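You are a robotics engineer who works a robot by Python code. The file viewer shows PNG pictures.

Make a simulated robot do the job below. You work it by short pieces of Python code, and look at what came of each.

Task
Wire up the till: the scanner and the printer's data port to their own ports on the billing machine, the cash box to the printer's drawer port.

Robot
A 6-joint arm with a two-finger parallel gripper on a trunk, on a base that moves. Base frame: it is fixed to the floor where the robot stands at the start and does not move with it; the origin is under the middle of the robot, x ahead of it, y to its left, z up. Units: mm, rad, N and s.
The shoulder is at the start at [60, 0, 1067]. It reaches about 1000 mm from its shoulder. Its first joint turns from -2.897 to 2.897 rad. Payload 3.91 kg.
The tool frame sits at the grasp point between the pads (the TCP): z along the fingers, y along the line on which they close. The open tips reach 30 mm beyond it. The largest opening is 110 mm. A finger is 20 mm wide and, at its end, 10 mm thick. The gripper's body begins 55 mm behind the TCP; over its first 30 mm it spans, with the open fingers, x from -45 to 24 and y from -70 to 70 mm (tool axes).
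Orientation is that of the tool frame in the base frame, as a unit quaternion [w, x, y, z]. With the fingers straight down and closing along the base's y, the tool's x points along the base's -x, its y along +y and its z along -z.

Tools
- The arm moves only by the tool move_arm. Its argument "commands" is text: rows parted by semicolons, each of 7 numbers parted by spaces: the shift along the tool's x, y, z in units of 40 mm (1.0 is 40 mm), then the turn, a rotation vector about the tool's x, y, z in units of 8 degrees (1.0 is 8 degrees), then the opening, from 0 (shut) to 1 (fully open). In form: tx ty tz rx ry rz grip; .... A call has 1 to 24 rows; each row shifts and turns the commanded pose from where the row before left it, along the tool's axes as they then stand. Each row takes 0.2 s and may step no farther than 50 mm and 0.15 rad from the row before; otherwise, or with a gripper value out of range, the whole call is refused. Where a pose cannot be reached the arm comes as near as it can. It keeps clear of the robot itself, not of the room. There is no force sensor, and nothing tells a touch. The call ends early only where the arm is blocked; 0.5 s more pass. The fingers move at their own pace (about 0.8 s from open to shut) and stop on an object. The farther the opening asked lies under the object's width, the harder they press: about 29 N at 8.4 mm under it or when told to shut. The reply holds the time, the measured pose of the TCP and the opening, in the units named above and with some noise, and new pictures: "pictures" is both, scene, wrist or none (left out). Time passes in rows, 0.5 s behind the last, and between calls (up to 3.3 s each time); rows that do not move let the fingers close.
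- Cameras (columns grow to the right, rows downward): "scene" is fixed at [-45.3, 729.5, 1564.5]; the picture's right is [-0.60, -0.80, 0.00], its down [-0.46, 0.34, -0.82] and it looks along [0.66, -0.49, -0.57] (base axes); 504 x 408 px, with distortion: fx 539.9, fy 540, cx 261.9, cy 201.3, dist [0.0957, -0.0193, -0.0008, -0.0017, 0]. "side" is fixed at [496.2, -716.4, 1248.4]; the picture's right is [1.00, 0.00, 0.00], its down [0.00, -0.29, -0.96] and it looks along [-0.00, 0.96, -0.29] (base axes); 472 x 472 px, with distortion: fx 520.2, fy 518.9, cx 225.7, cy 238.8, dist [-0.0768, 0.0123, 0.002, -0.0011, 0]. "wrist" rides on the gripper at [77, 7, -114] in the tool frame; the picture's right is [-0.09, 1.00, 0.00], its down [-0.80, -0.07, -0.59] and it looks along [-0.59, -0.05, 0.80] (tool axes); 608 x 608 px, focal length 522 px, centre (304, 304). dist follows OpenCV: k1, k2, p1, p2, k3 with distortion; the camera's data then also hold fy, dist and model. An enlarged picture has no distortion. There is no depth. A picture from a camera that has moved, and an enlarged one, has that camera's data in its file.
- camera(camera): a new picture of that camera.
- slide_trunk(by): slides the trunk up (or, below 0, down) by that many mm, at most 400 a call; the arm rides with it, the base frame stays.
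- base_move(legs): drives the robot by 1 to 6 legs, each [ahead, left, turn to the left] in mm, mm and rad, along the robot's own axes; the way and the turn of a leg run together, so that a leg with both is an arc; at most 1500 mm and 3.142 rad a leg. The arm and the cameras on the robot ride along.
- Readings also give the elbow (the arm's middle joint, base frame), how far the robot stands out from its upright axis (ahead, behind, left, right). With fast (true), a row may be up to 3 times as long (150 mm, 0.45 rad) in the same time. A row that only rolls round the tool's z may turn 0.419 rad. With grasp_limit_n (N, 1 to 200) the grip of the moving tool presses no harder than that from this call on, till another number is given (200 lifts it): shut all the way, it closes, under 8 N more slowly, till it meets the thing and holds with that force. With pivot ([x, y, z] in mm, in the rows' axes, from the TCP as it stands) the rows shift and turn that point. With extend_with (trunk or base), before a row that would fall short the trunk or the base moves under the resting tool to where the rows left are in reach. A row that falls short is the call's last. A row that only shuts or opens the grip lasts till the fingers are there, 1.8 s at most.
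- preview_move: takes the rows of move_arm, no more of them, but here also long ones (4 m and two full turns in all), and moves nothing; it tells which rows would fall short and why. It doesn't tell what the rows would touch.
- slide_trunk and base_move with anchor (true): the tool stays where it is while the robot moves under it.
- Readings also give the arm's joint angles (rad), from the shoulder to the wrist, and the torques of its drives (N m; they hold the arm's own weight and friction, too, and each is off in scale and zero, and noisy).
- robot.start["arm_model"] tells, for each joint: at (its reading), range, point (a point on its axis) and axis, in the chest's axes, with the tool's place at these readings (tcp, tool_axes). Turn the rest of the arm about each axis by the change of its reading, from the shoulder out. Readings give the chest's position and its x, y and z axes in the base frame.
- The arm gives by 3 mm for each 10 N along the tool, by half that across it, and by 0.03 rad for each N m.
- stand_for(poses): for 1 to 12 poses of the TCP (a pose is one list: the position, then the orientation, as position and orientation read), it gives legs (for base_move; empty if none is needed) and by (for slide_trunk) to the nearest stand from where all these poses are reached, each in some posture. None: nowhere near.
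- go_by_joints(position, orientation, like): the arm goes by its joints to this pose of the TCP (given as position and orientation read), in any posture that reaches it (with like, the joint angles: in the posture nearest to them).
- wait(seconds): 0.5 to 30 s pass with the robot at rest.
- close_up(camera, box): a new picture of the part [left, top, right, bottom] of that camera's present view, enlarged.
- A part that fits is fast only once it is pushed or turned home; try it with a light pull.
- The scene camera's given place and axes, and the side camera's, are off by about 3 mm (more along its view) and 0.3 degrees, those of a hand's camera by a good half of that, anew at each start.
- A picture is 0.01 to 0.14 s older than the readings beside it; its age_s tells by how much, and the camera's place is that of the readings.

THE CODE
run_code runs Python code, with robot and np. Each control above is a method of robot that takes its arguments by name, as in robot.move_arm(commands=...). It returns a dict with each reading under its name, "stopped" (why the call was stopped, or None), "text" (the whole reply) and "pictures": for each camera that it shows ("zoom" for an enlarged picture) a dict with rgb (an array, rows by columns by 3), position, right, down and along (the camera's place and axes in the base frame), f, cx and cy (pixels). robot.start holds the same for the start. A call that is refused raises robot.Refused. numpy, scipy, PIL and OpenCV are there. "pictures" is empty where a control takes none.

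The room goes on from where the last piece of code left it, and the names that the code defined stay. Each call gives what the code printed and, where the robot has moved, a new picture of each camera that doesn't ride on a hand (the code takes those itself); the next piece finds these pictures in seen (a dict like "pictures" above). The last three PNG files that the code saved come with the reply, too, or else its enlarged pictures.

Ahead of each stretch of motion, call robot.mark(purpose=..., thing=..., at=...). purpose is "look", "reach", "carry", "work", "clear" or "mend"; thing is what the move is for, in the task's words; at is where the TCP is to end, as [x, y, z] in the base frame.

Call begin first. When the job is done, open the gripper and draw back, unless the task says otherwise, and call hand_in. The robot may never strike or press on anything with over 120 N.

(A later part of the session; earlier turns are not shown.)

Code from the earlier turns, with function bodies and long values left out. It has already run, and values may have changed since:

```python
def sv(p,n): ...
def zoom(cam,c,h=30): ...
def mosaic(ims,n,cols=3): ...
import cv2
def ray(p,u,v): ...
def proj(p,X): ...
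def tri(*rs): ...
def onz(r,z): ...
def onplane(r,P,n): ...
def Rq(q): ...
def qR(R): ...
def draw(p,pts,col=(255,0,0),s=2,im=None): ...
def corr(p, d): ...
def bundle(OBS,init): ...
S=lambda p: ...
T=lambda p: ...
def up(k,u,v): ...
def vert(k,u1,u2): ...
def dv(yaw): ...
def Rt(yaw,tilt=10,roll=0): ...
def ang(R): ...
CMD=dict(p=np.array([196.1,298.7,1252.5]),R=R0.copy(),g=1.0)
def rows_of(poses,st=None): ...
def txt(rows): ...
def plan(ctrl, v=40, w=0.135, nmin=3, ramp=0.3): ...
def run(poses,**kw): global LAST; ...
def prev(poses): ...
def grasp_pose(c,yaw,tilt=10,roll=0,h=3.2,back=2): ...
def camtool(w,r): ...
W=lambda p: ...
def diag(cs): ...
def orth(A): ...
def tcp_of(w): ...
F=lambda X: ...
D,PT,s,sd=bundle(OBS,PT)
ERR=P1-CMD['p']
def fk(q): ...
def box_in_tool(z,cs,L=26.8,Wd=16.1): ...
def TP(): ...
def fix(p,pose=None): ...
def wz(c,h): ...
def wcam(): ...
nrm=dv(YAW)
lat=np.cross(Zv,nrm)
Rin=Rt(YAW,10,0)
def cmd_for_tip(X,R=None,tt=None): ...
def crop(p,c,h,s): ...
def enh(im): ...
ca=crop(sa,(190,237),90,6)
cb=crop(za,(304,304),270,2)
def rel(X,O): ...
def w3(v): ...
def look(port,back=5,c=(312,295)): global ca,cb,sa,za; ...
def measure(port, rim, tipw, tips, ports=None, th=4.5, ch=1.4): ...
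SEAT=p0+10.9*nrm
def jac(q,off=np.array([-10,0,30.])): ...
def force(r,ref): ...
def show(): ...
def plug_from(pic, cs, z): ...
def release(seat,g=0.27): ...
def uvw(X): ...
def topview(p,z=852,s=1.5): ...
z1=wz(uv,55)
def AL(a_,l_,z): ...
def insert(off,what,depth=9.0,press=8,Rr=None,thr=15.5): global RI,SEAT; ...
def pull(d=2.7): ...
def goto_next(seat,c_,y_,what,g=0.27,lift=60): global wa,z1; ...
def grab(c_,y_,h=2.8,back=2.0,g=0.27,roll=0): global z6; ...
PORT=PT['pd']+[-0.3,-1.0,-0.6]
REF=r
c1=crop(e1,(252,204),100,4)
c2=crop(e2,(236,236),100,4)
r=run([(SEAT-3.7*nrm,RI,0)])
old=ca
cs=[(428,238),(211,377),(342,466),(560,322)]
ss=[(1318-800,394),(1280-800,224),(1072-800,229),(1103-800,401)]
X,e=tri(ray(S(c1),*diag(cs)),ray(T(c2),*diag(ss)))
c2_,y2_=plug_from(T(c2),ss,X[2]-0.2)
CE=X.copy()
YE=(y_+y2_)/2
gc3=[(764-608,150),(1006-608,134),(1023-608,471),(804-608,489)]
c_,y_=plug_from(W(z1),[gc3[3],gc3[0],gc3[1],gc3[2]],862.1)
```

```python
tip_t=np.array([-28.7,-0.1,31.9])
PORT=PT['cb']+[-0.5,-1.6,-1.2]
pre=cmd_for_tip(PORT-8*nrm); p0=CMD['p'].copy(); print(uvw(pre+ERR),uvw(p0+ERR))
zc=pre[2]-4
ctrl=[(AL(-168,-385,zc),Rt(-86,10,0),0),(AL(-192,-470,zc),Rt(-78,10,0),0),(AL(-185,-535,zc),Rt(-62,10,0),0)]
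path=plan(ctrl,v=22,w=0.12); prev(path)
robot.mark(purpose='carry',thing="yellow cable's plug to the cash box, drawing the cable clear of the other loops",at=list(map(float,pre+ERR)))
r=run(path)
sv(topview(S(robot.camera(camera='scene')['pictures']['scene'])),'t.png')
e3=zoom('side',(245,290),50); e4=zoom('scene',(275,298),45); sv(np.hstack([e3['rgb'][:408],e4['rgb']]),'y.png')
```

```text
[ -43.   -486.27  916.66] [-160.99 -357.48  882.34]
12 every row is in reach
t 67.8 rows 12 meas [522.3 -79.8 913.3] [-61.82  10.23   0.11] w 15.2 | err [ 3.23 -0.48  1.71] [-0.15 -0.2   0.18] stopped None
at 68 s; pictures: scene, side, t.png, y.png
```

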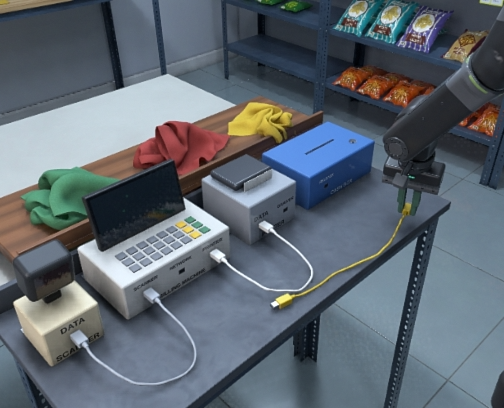

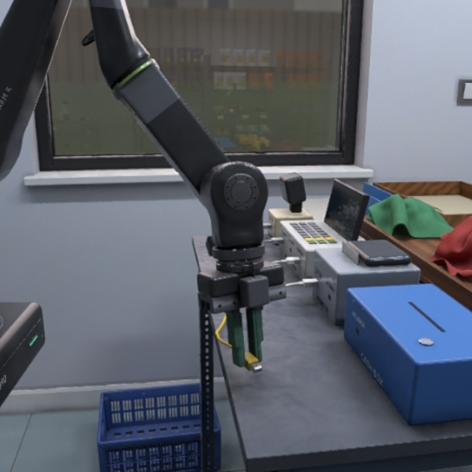

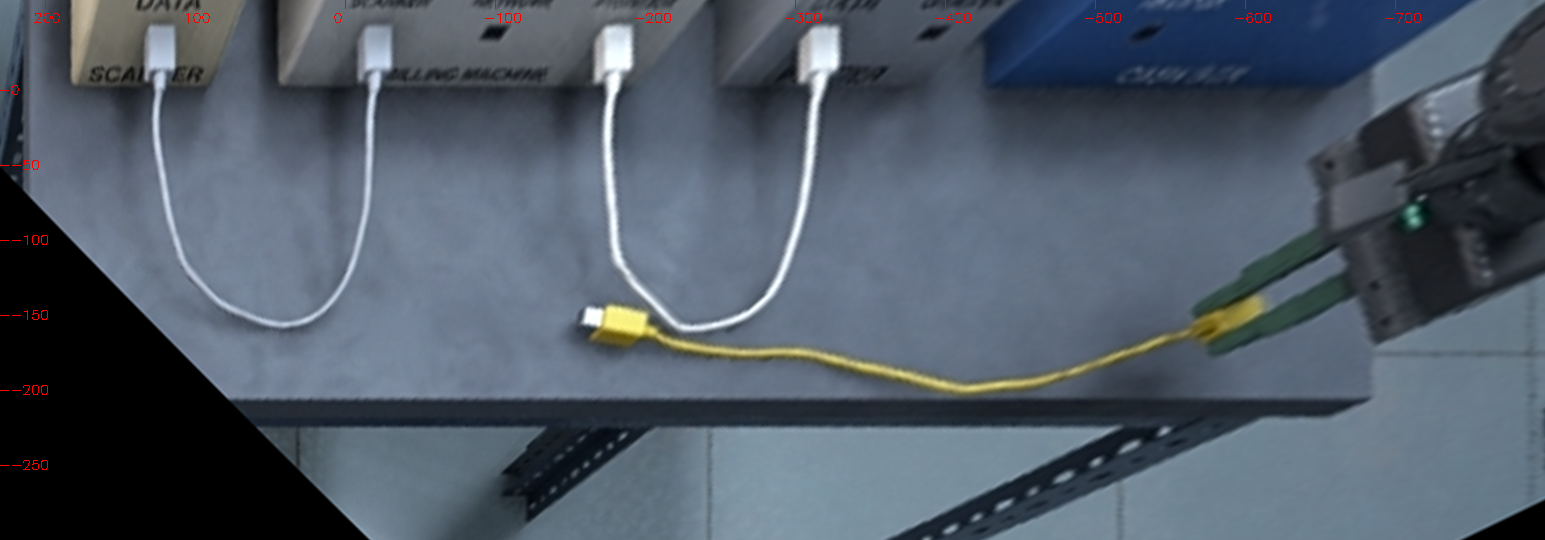

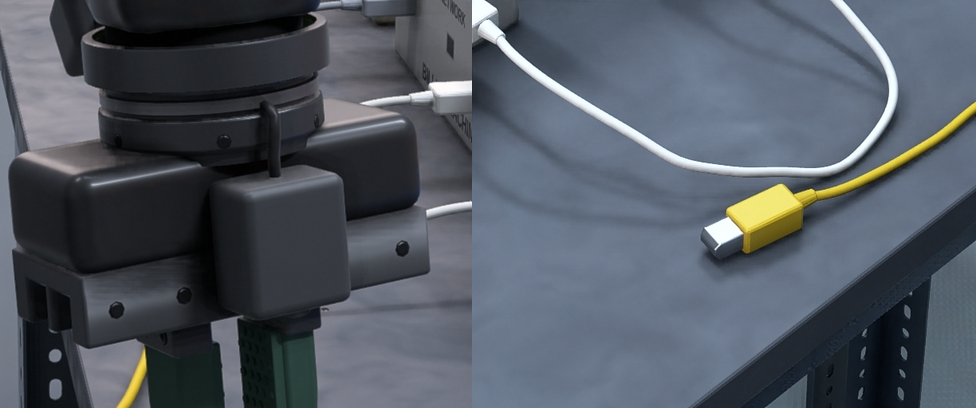

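```python
ctrl=[(AL(-172,-610,zc),Rt(-56,10,0),0),(AL(-115,-668,zc),Rt(-38,10,0),0),(AL(-85,-570,pre[2]),Rt(-8,10,0),0),(pre-42*nrm,Rt(6,10,0),0),(pre,Rin,0)]
path=plan(ctrl,v=26,w=0.12); prev(path)
for q,Q,g in path: print(uvw(q+ERR+Q@[0,0,30]),ang(Q)[0])
r=run(path); REF=r
sv(topview(S(robot.camera(camera='scene')['pictures']['scene'])),'t.png')
look(PORT,c=(313,308))
```

```text
18 every row is in reach
[-180.12 -545.42  883.11] -61.65474825201264
[-177.53 -558.08  883.11] -60.553468414126
[-172.27 -578.9   883.11] -58.465669544305776
[-163.99 -603.17  883.11] -55.43329886489772
[-152.8  -625.79  883.11] -51.63619613649945
[-137.87 -644.88  883.11] -46.896303260098996
[-121.23 -654.71  883.31] -40.77087577151222
[-108.02 -650.51  883.83] -34.05643852964428
[ -98.43 -636.61  884.54] -27.503612038822705
[ -91.54 -617.38  885.33] -21.350537007597552
[ -85.99 -596.28  886.05] -15.461220504894607
[ -81.69 -573.86  886.63] -9.84863757906978
[ -79.11 -550.02  887.01] -4.687768487568119
[ -78.7  -524.95  887.11] -0.24519034425412928
[ -71.98 -500.86  887.11] 3.9512926752068127
[ -54.86 -488.63  887.11] 6.623374049385108
[ -42.11 -486.41  887.11] 7.487516703210222
[ -37.79 -486.27  887.11] 7.679999999999998
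t 71.8 rows 18 meas [653.7 -11.6 916.3] [ 7.85 10.13  0.23] w 15.2 | err [ 2.86 -0.53  0.71] [ 0.24 -0.1   0.17] stopped None
at 72 s; pictures: scene, side, t.png
```

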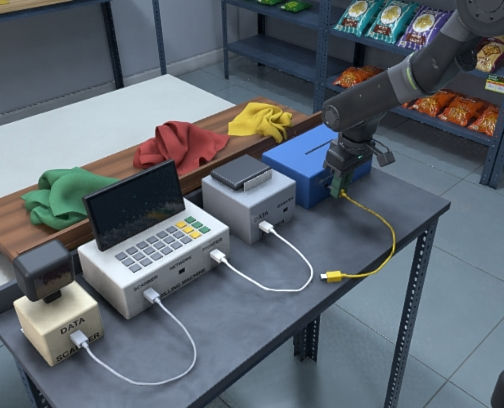

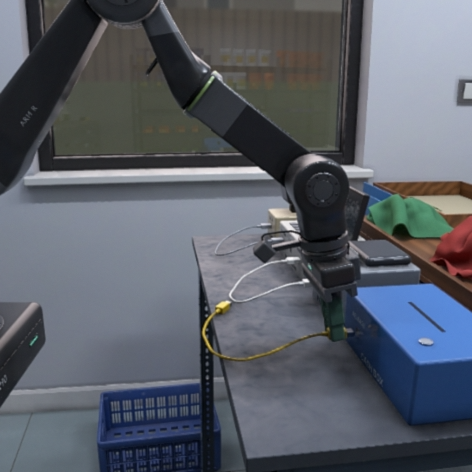

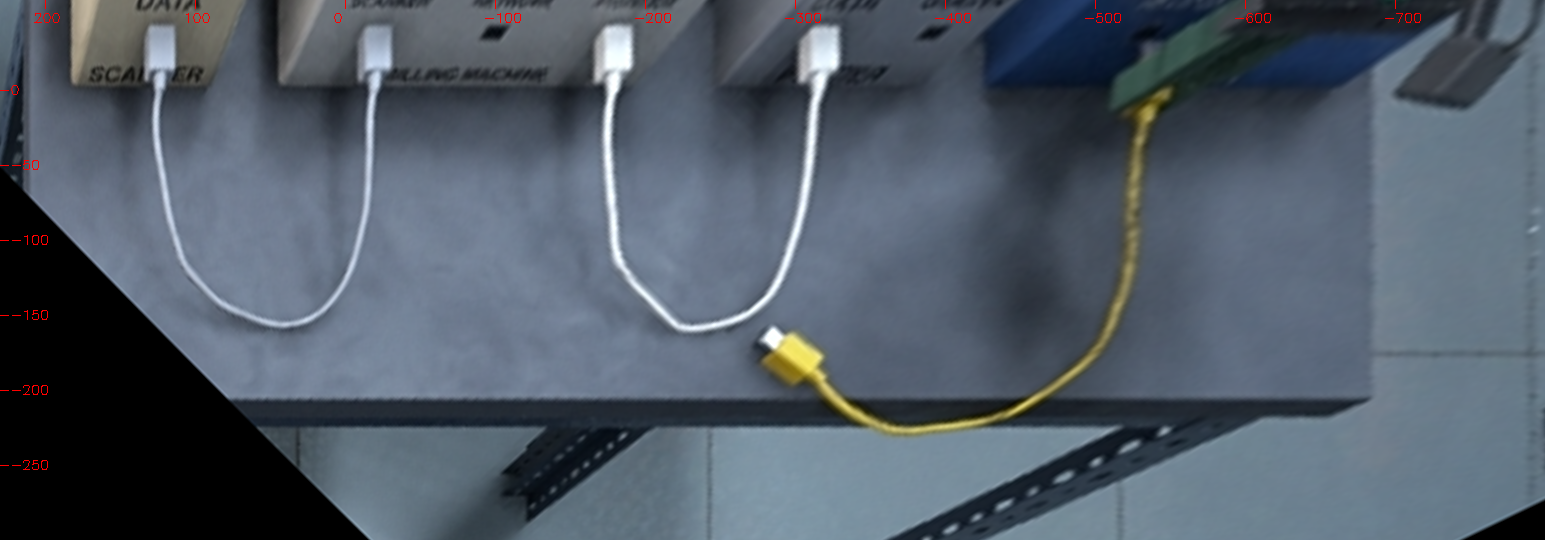

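View /workdir/runs/start0/z.png

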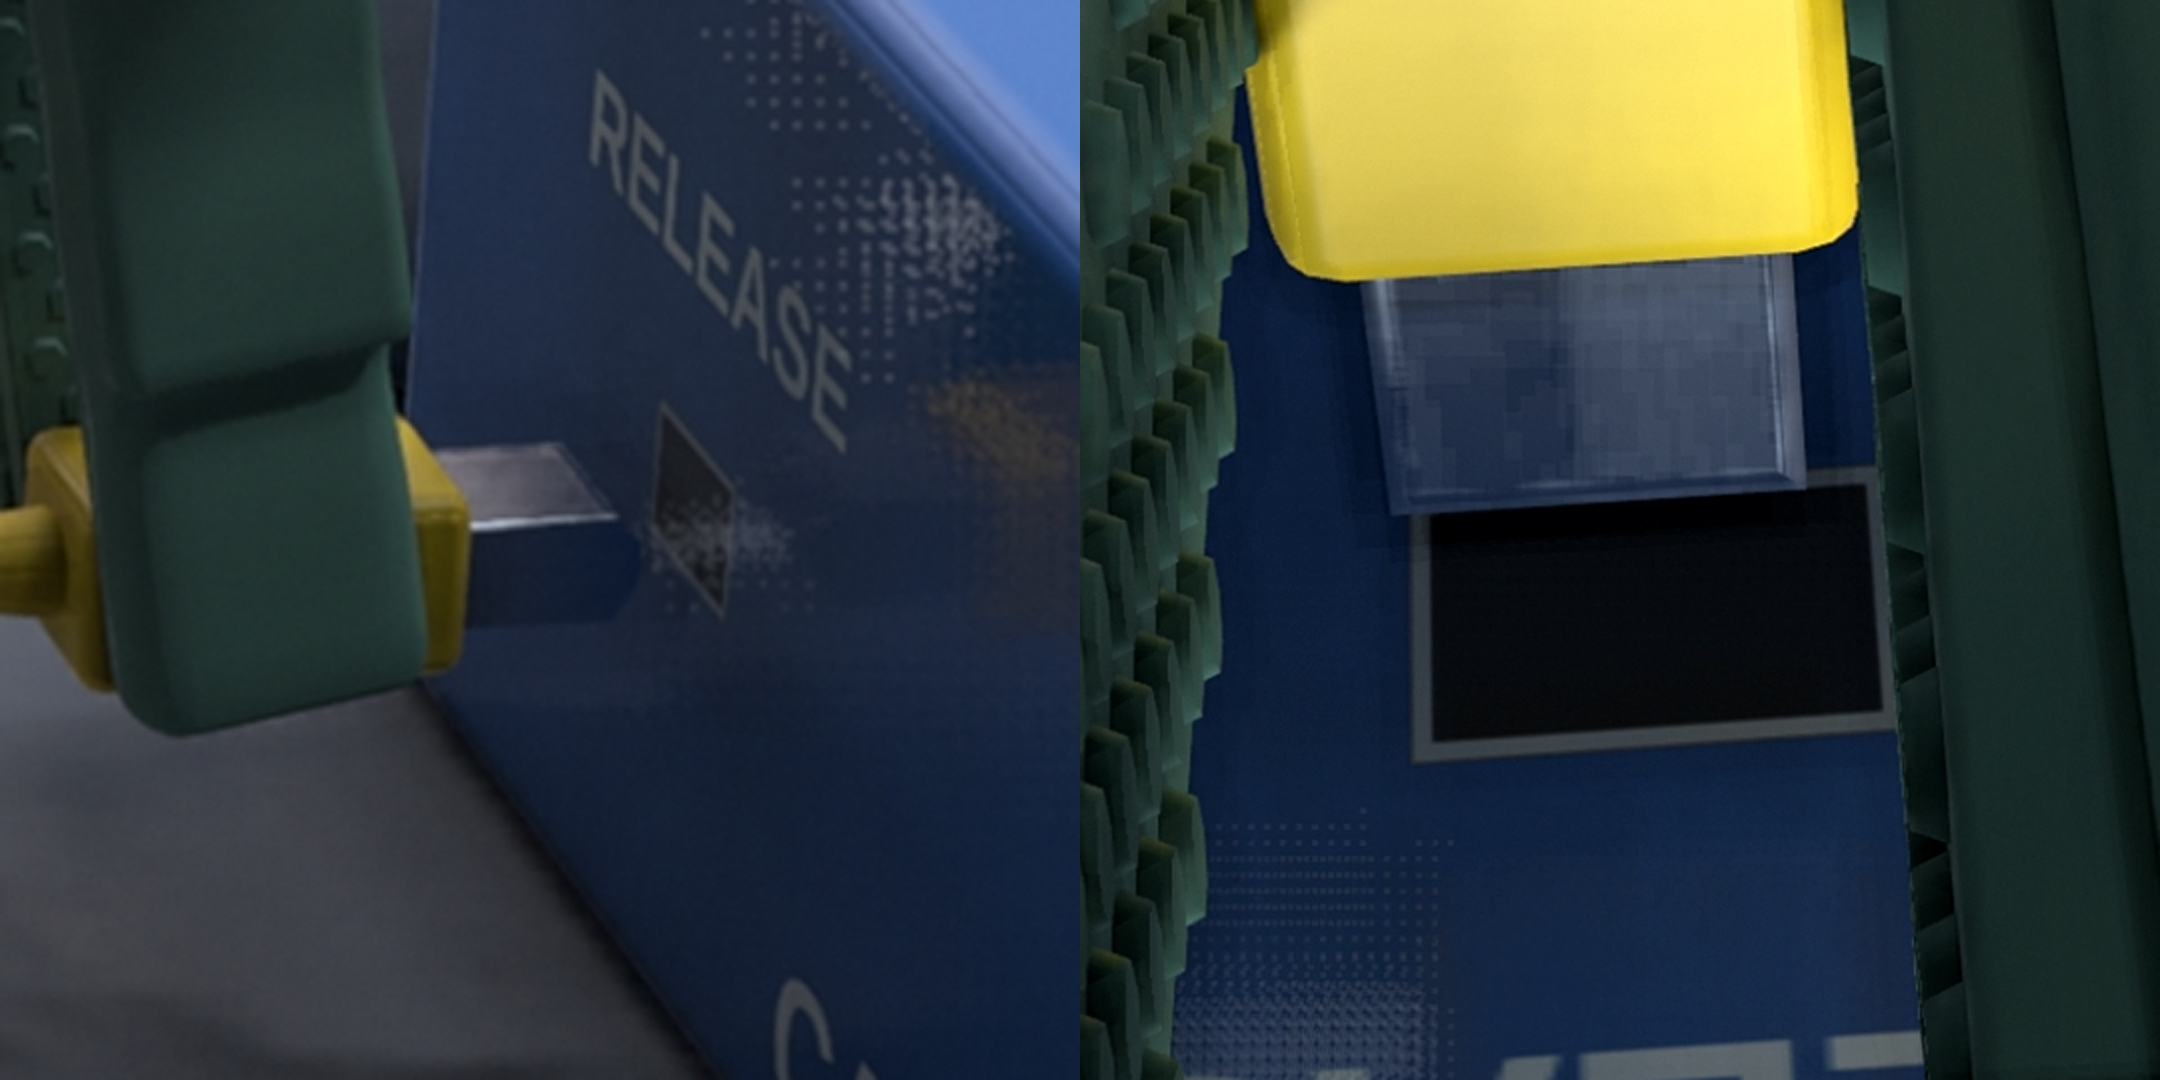

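```python
pc=[(1430,514),(1867,483),(1882,710),(1433,742)]
off,Xp=measure(PORT,pc,[(1391,500),(1805,473)],(617,444,622),(692.5,509.5),th=8.0,ch=1.8)
print(off,Xp-PORT,proj(T(ca),PT['cb']))
Xw=onplane(ray(W(cb),*diag([(u-1080,v) for u,v in pc])),Xp,nrm)
print([rel(onplane(ray(W(cb),u-1080,v),Xp,nrm),Xw) for u,v in pc])
Xs=onplane(ray(T(ca),692.5,509.5),Xp,lat)
for u in [(470,526),(617,518),(642,560),(615,622),(467,628)]: print(u,rel(onplane(ray(T(ca),*u),Xp+(off[1]-5.85)*lat,lat),Xs))
for u in [(468,510),(460,672)]: print(u,rel(onplane(ray(T(ca),*u),Xp+(off[1]-7.5)*lat,lat),Xs))
Q=[rel(onz(ray(W(cb),u-1080,v),Xw[2]+off[2]+3.5),Xw) for u,v in [(1362,282),(1393,515),(1806,488),(1791,254)]]; print(Q)
```

```text
port [694.72  -5.63 890.84] wrist [-0.   -0.09 -0.96] side [0.45 0.   0.56]
width 11.663022380271968 skew 0.08068713104102354 along wrist -7.101737993930979 along side -6.0797731541427025 lat -1.0300553349622827 dz -0.7600915694723653
[-6.59 -1.03 -0.76] [-0.01  0.93  0.62] [691.29 505.35]
[array([ 0.  , -6.57, -4.53]), array([ 0.  ,  6.55, -4.55]), array([0.  , 6.51, 4.48]), array([-0.  , -6.54,  4.54])]
(470, 526) [-19.22  -6.88   3.37]
(617, 518) [-8.47 -6.88  3.31]
(642, 560) [-6.38 -6.88 -0.08]
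(615, 622) [-8.   -6.88 -4.8 ]
(467, 628) [-18.87  -6.88  -4.57]
(468, 510) [-20.12  -8.53   5.49]
(460, 672) [-19.8   -8.53  -7.08]
[array([-17.12,  -6.83,   2.74]), array([-7.79, -6.92,  2.74]), array([-7.71,  4.79,  2.74]), array([-17.01,   4.87,   2.74])]
at 72 s; pictures: none, as the robot has not moved
```

```python
off=np.array([-6.3,-1.03,-0.72])
ok=insert(off,"push the yellow plug into the cash box's port",depth=13.5,press=7.5)
print(rel(onplane(ray(T(ca),720,510),Xp-7.5*lat,lat),Xs))
```

```text
t 73.5 rows 7 meas [670.4  -8.5 917.7] [7.73 9.44 0.17] w 15.2 | err [ 0.07 -1.1   1.39] [0.09 0.57 0.05] stopped None
force [10.01  0.41  0.53]
t 74.3 rows 4 meas [674.   -7.3 918.8] [7.72 8.98 0.2 ] w 15.2 | err [-3.76 -0.9   2.49] [0.06 1.04 0.04] stopped None
force [18.15  0.31  0.91]
[-1.2  -7.5   3.78]
at 74 s; pictures: scene, side, v.png
```

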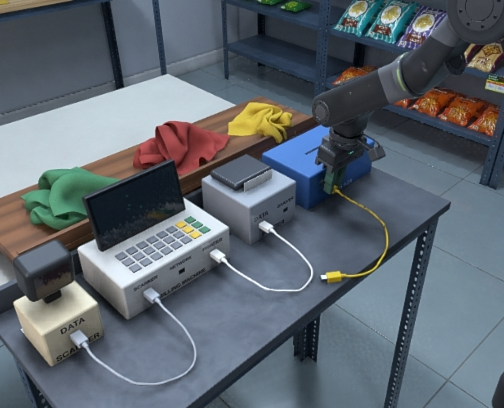

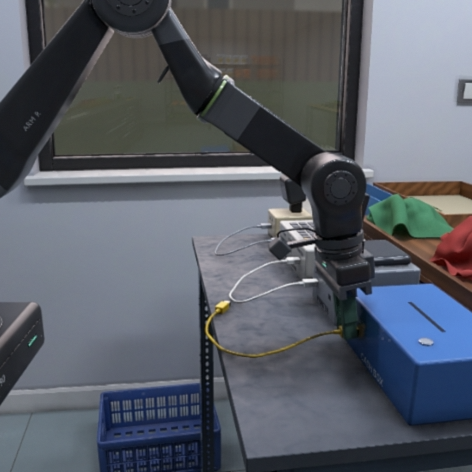

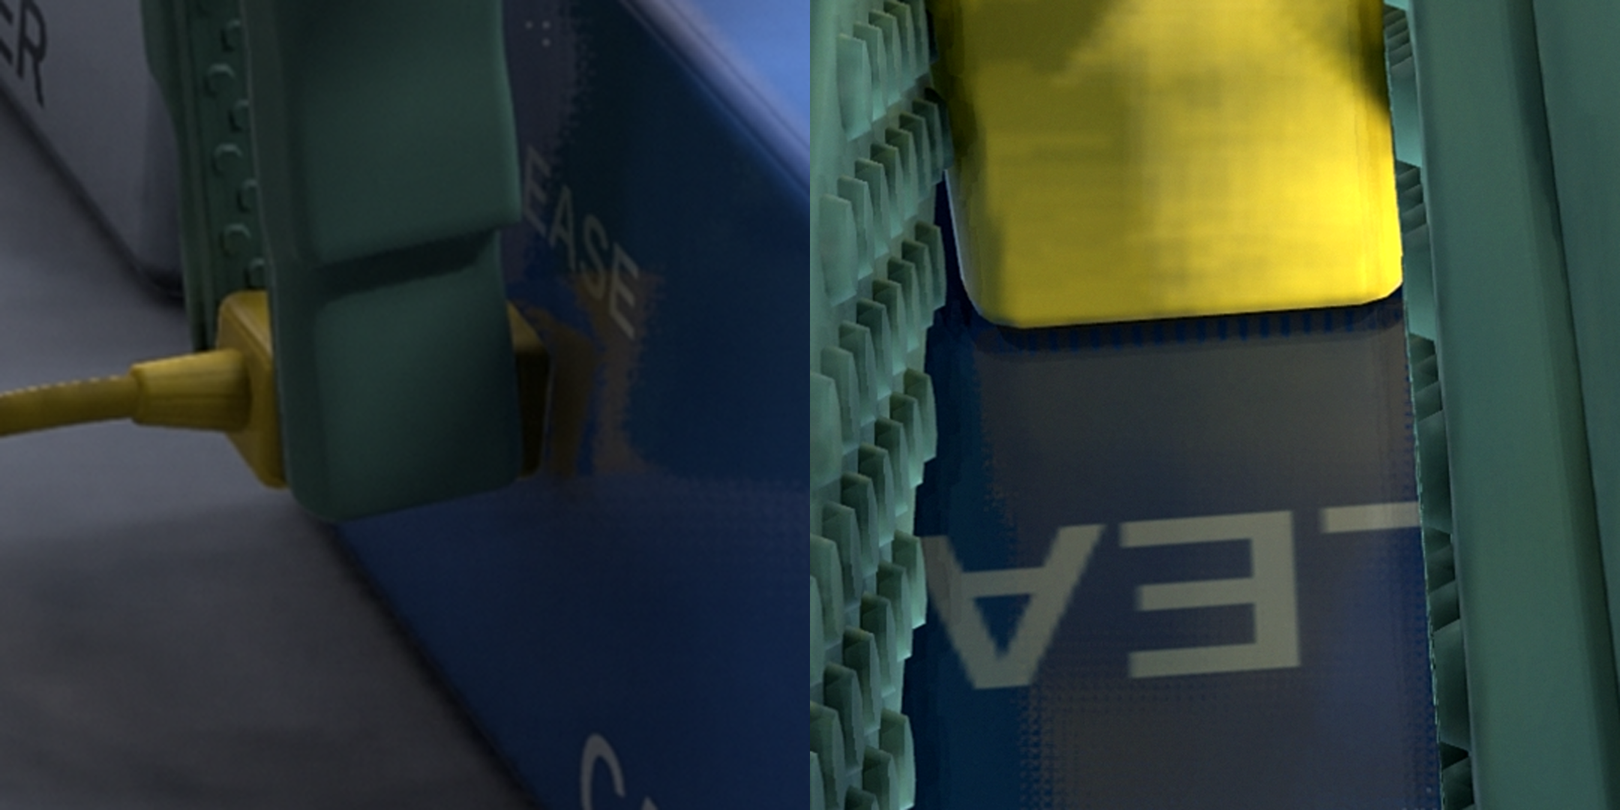

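View /workdir/runs/start0/z.png

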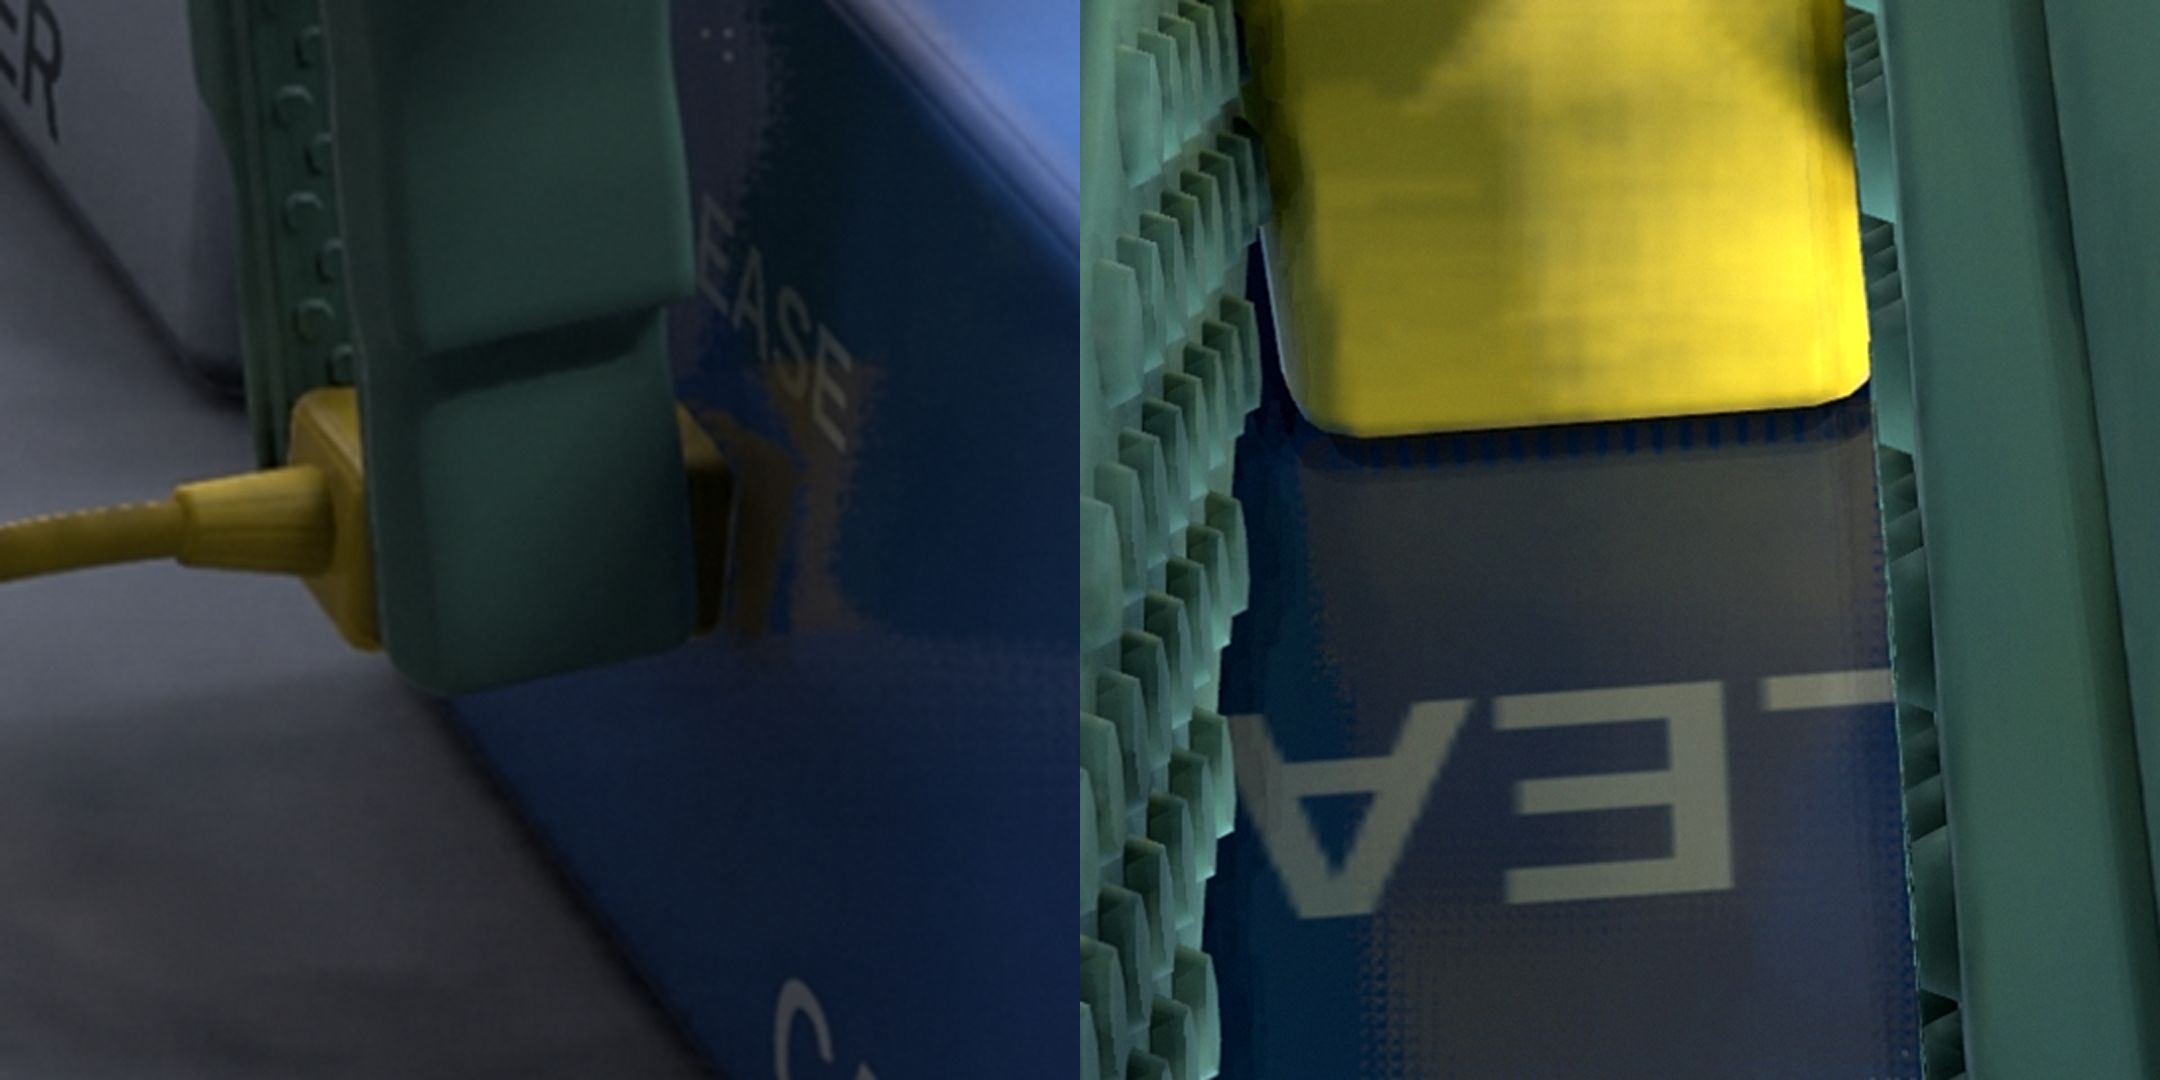

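```python
pull(3.3)
e1=zoom('scene',(332,277),34); e2=zoom('side',(223,307),39)
c1=crop(e1,(252,204),100,4); c2=crop(e2,(236,236),100,4)
sv(np.hstack([c1['rgb'],c2['rgb']]),'y.png')
sv(topview(S(robot.camera(camera='scene')['pictures']['scene'])),'t.png')
```

```text
t 75.2 rows 4 meas [673.8  -7.9 918.6] [ 7.6  10.23  0.01] w 15.2 | err [ 6.74 -0.06  2.29] [ 0.04 -0.23 -0.08] stopped None
force [-2.77  2.25  2.74] [-1.67, -24.15, 0.13, -5.6, -0.67, 0.3, 0.01] [-0.18, -22.35, 0.15, -6.78, -0.89, -0.16, -0.05]
at 75 s; pictures: scene, side, v.png, y.png, t.png
```

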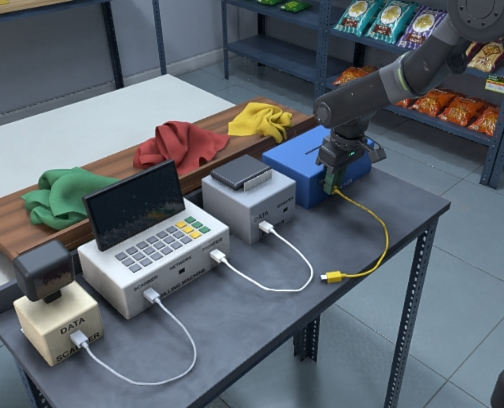

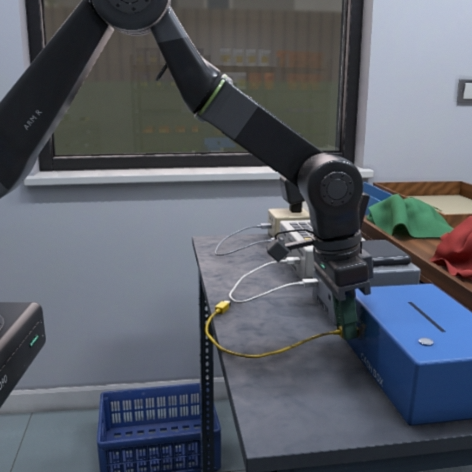

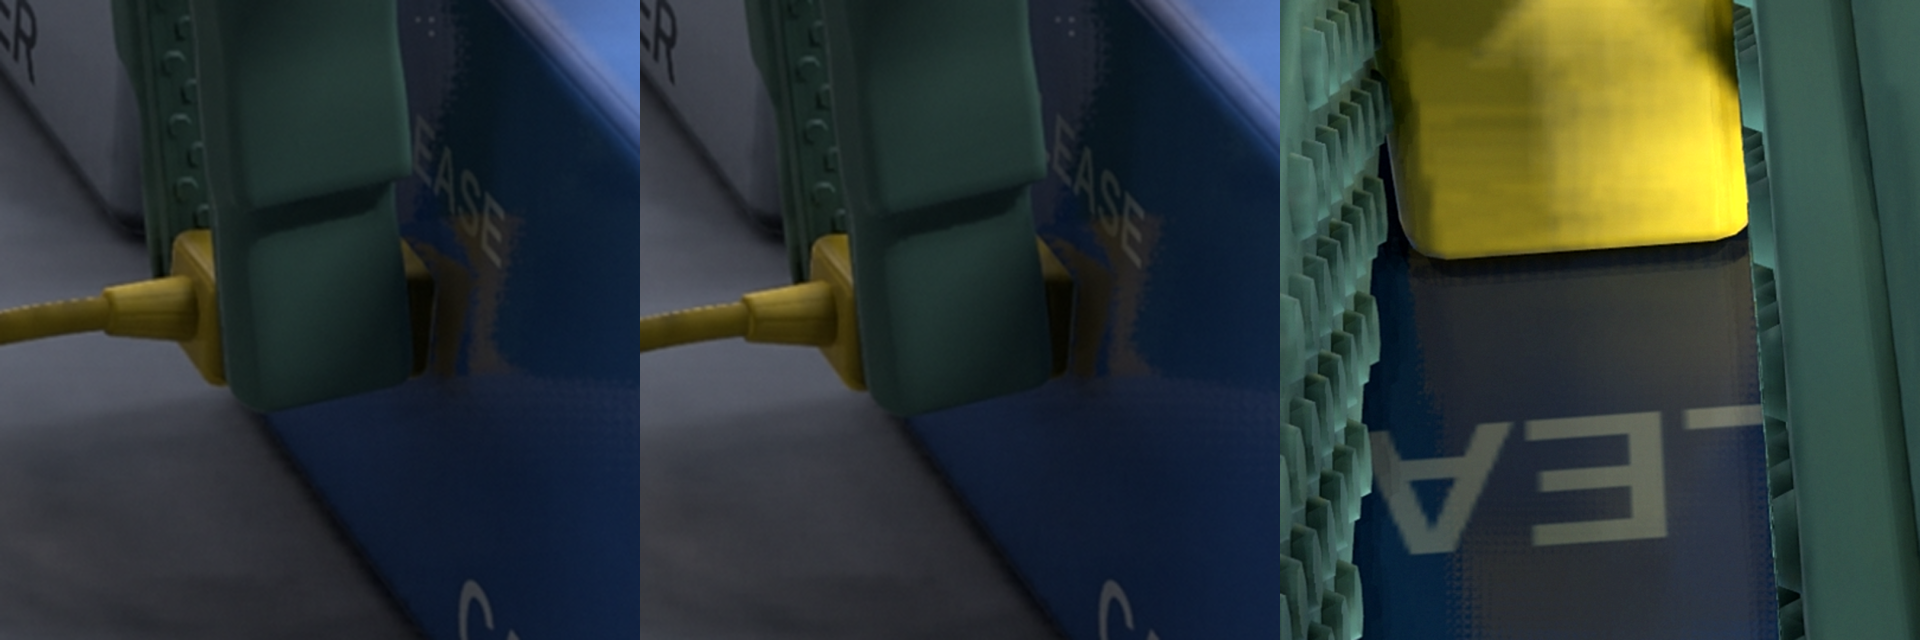

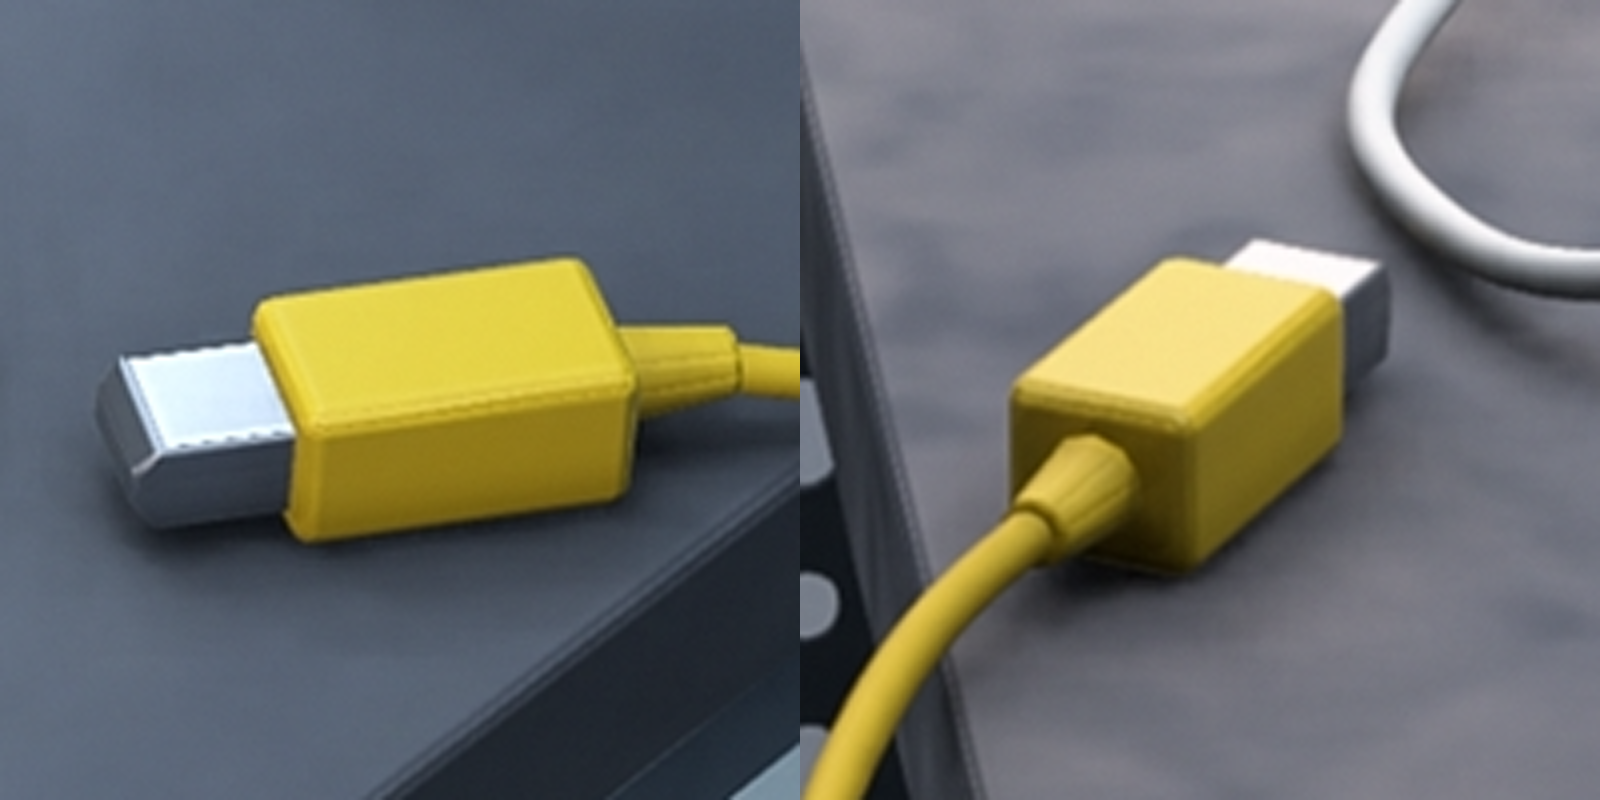

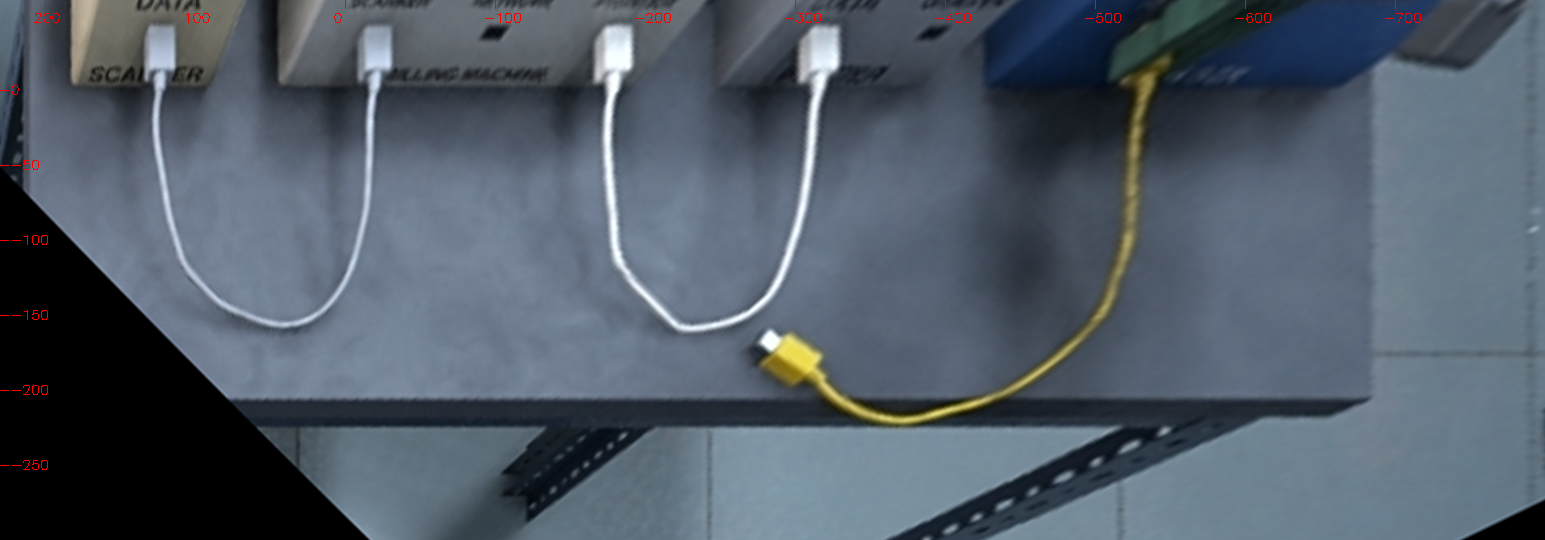

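```python
cs=[(254,302),(578,255),(632,377),(308,427)]; ss=[(1342-800,294),(1193-800,426),(1012-800,386),(1168-800,254)]
X,e=tri(ray(S(c1),*diag(cs)),ray(T(c2),*diag(ss))); print(X,e,uvw(X))
c_,y_=plug_from(S(c1),cs,X[2]-0.2); c2_,y2_=plug_from(T(c2),ss,X[2]-0.2)
CE=X.copy(); YE=(y_+y2_)/2
assert abs(y_-y2_)<5 and abs(X[2]-862.4)<1.2
goto_next(SEAT-1.5*nrm,CE,YE,'cash box cable (yellow), second plug',lift=55)
```

```text
[487.85 160.71 862.25] [0.08989548589458775, 0.08989548589451289] [-183.87 -292.95  862.25]
centre [488.18 160.64 862.05] yaw 65.27541023762922 cross -1.2729428611284561 L 26.836522549320442 W 14.622941779446714
centre [487.69 161.04 862.05] yaw 65.40388886971785 cross -3.924474587278212 L 27.392929131290085 W 15.494556032834106
t 76.1 rows 2 meas [671.7  -8.2 919.6] [ 7.6  10.23  0.01] w 29.9 | err [ 2.86 -0.6   3.29] [ 0.04 -0.23 -0.08] stopped None
14 every row is in reach
t 79.4 rows 14 meas [483.2 149.8 923.2] [65.42 10.09  0.21] w 29.9 | err [3.7  0.97 2.54] [0.17 0.15 0.08] stopped None
at 79 s; pictures: scene, side, v.png
```

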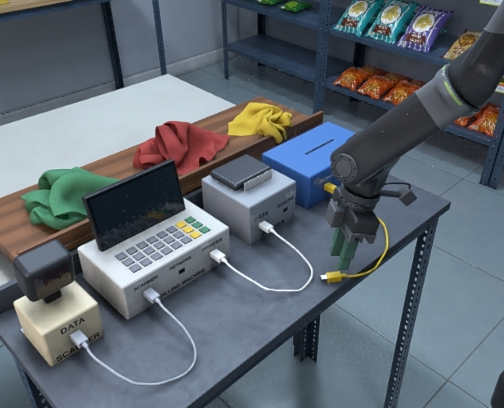

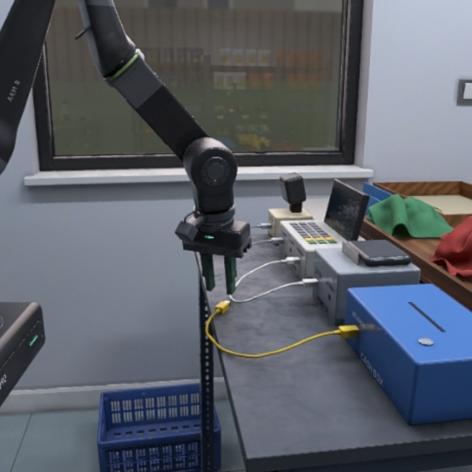

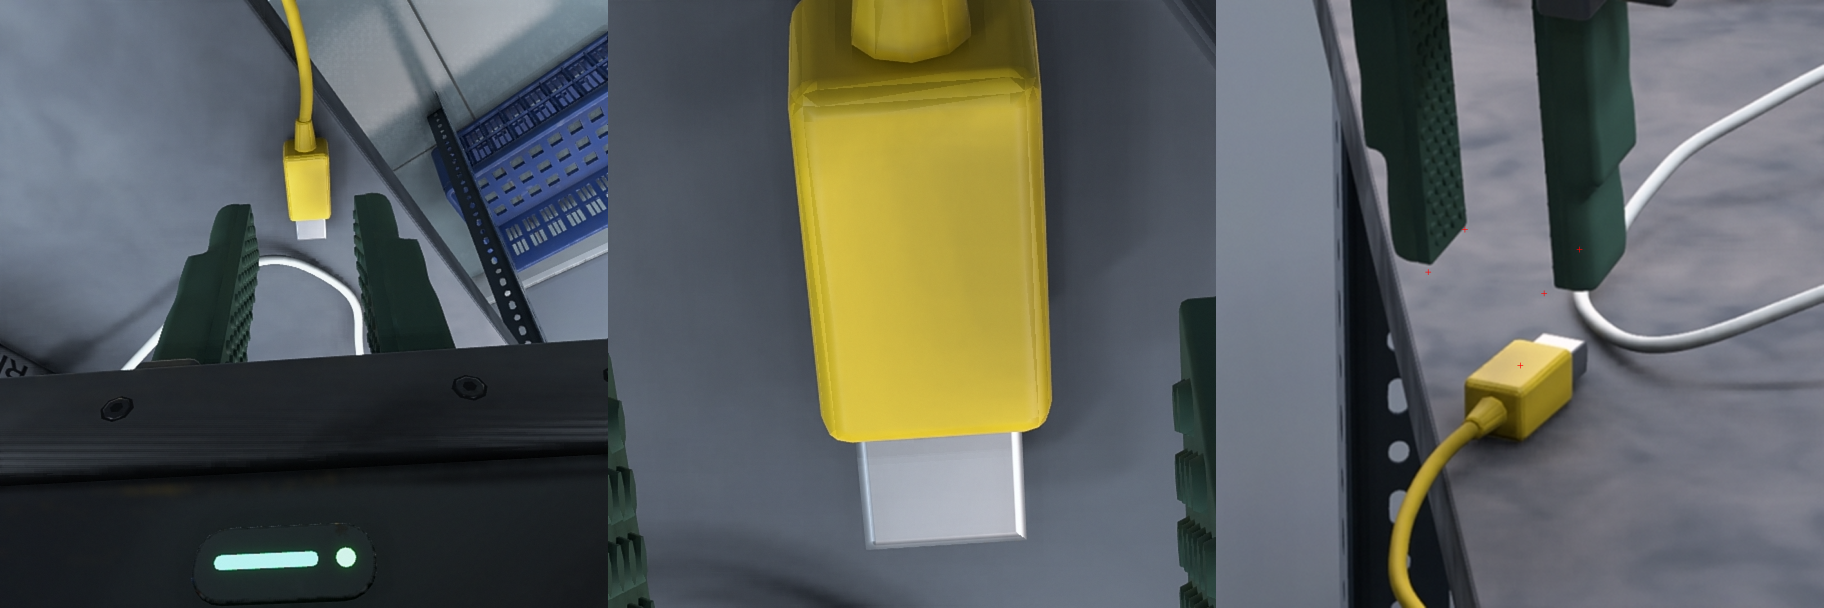

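```python
gc3=[(792-608,97),(1036-608,81),(1049-608,426),(827-608,443)]
print(box_in_tool(z1,gc3,27.0,15.0))
c_,y_=plug_from(W(z1),[gc3[3],gc3[0],gc3[1],gc3[2]],861.7)
assert np.linalg.norm(c_[:2]-CE[:2])<3.5 and abs(y_-YE)<3
grab(c_,y_,h=2.8,back=2.0)
```

```text
(array([486.23, 159.79, 860.86]), np.float64(64.16512537001157), array([-1.88,  1.09, 62.15]), np.float64(3.136145816126316))
centre [485.96 159.27 861.7 ] yaw 64.07277099653922 cross 0.5798132418624817 L 26.65306253082982 W 15.193115651542119
t 81.1 rows 5 meas [482.4 155.5 882.4] [64.24  9.68 -0.12] w 14.7 | err [2.03 1.73 1.33] [-0.34  0.03  0.17] stopped None
at 81 s; pictures: scene, side, v.png
```

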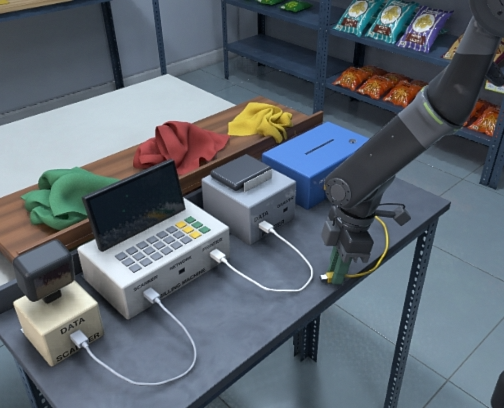

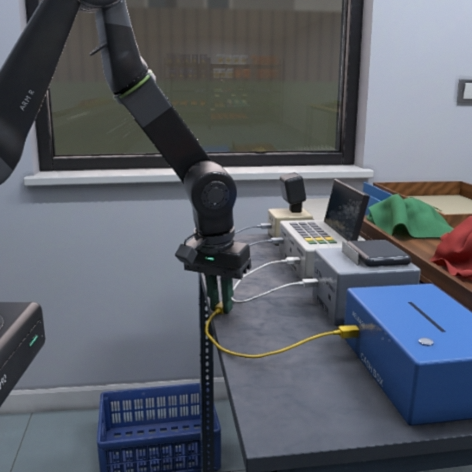

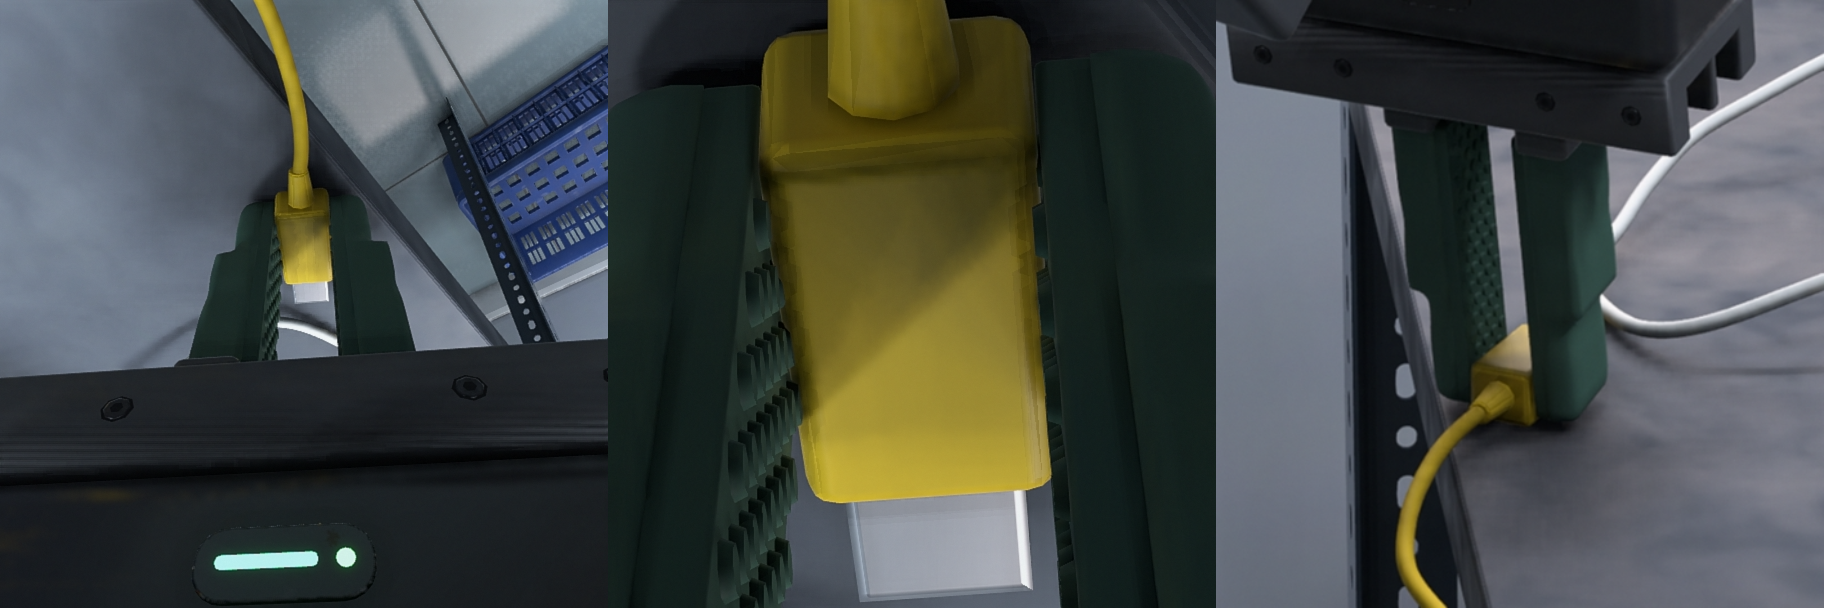

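```python
tip_t=np.array([-29.7,-0.1,33.4])
PORT=PT['pr']+[-0.5,-1.1,-1.2]
pre=cmd_for_tip(PORT-8*nrm); p0=CMD['p'].copy()
ctrl=[(p0+[0,-6,42],Rt(62,10,0),0),(AL(-145,-345,pre[2]+6),Rt(30,10,0),0),(pre-45*nrm,Rt(8.5,10,0),0),(pre,Rin,0)]
path=plan(ctrl,v=24,w=0.12); prev(path)
robot.mark(purpose='carry',thing="yellow cable's plug to the printer's DRAWER port",at=list(map(float,pre+ERR)))
r=run(path); REF=r
look(PORT,c=(313,308))
```

```text
14 every row is in reach
t 84.2 rows 14 meas [635.6 122.1 917.8] [ 7.97 10.14  0.33] w 14.7 | err [3.77 0.03 1.06] [ 0.35 -0.1   0.29] stopped None
at 84 s; pictures: scene, side
```

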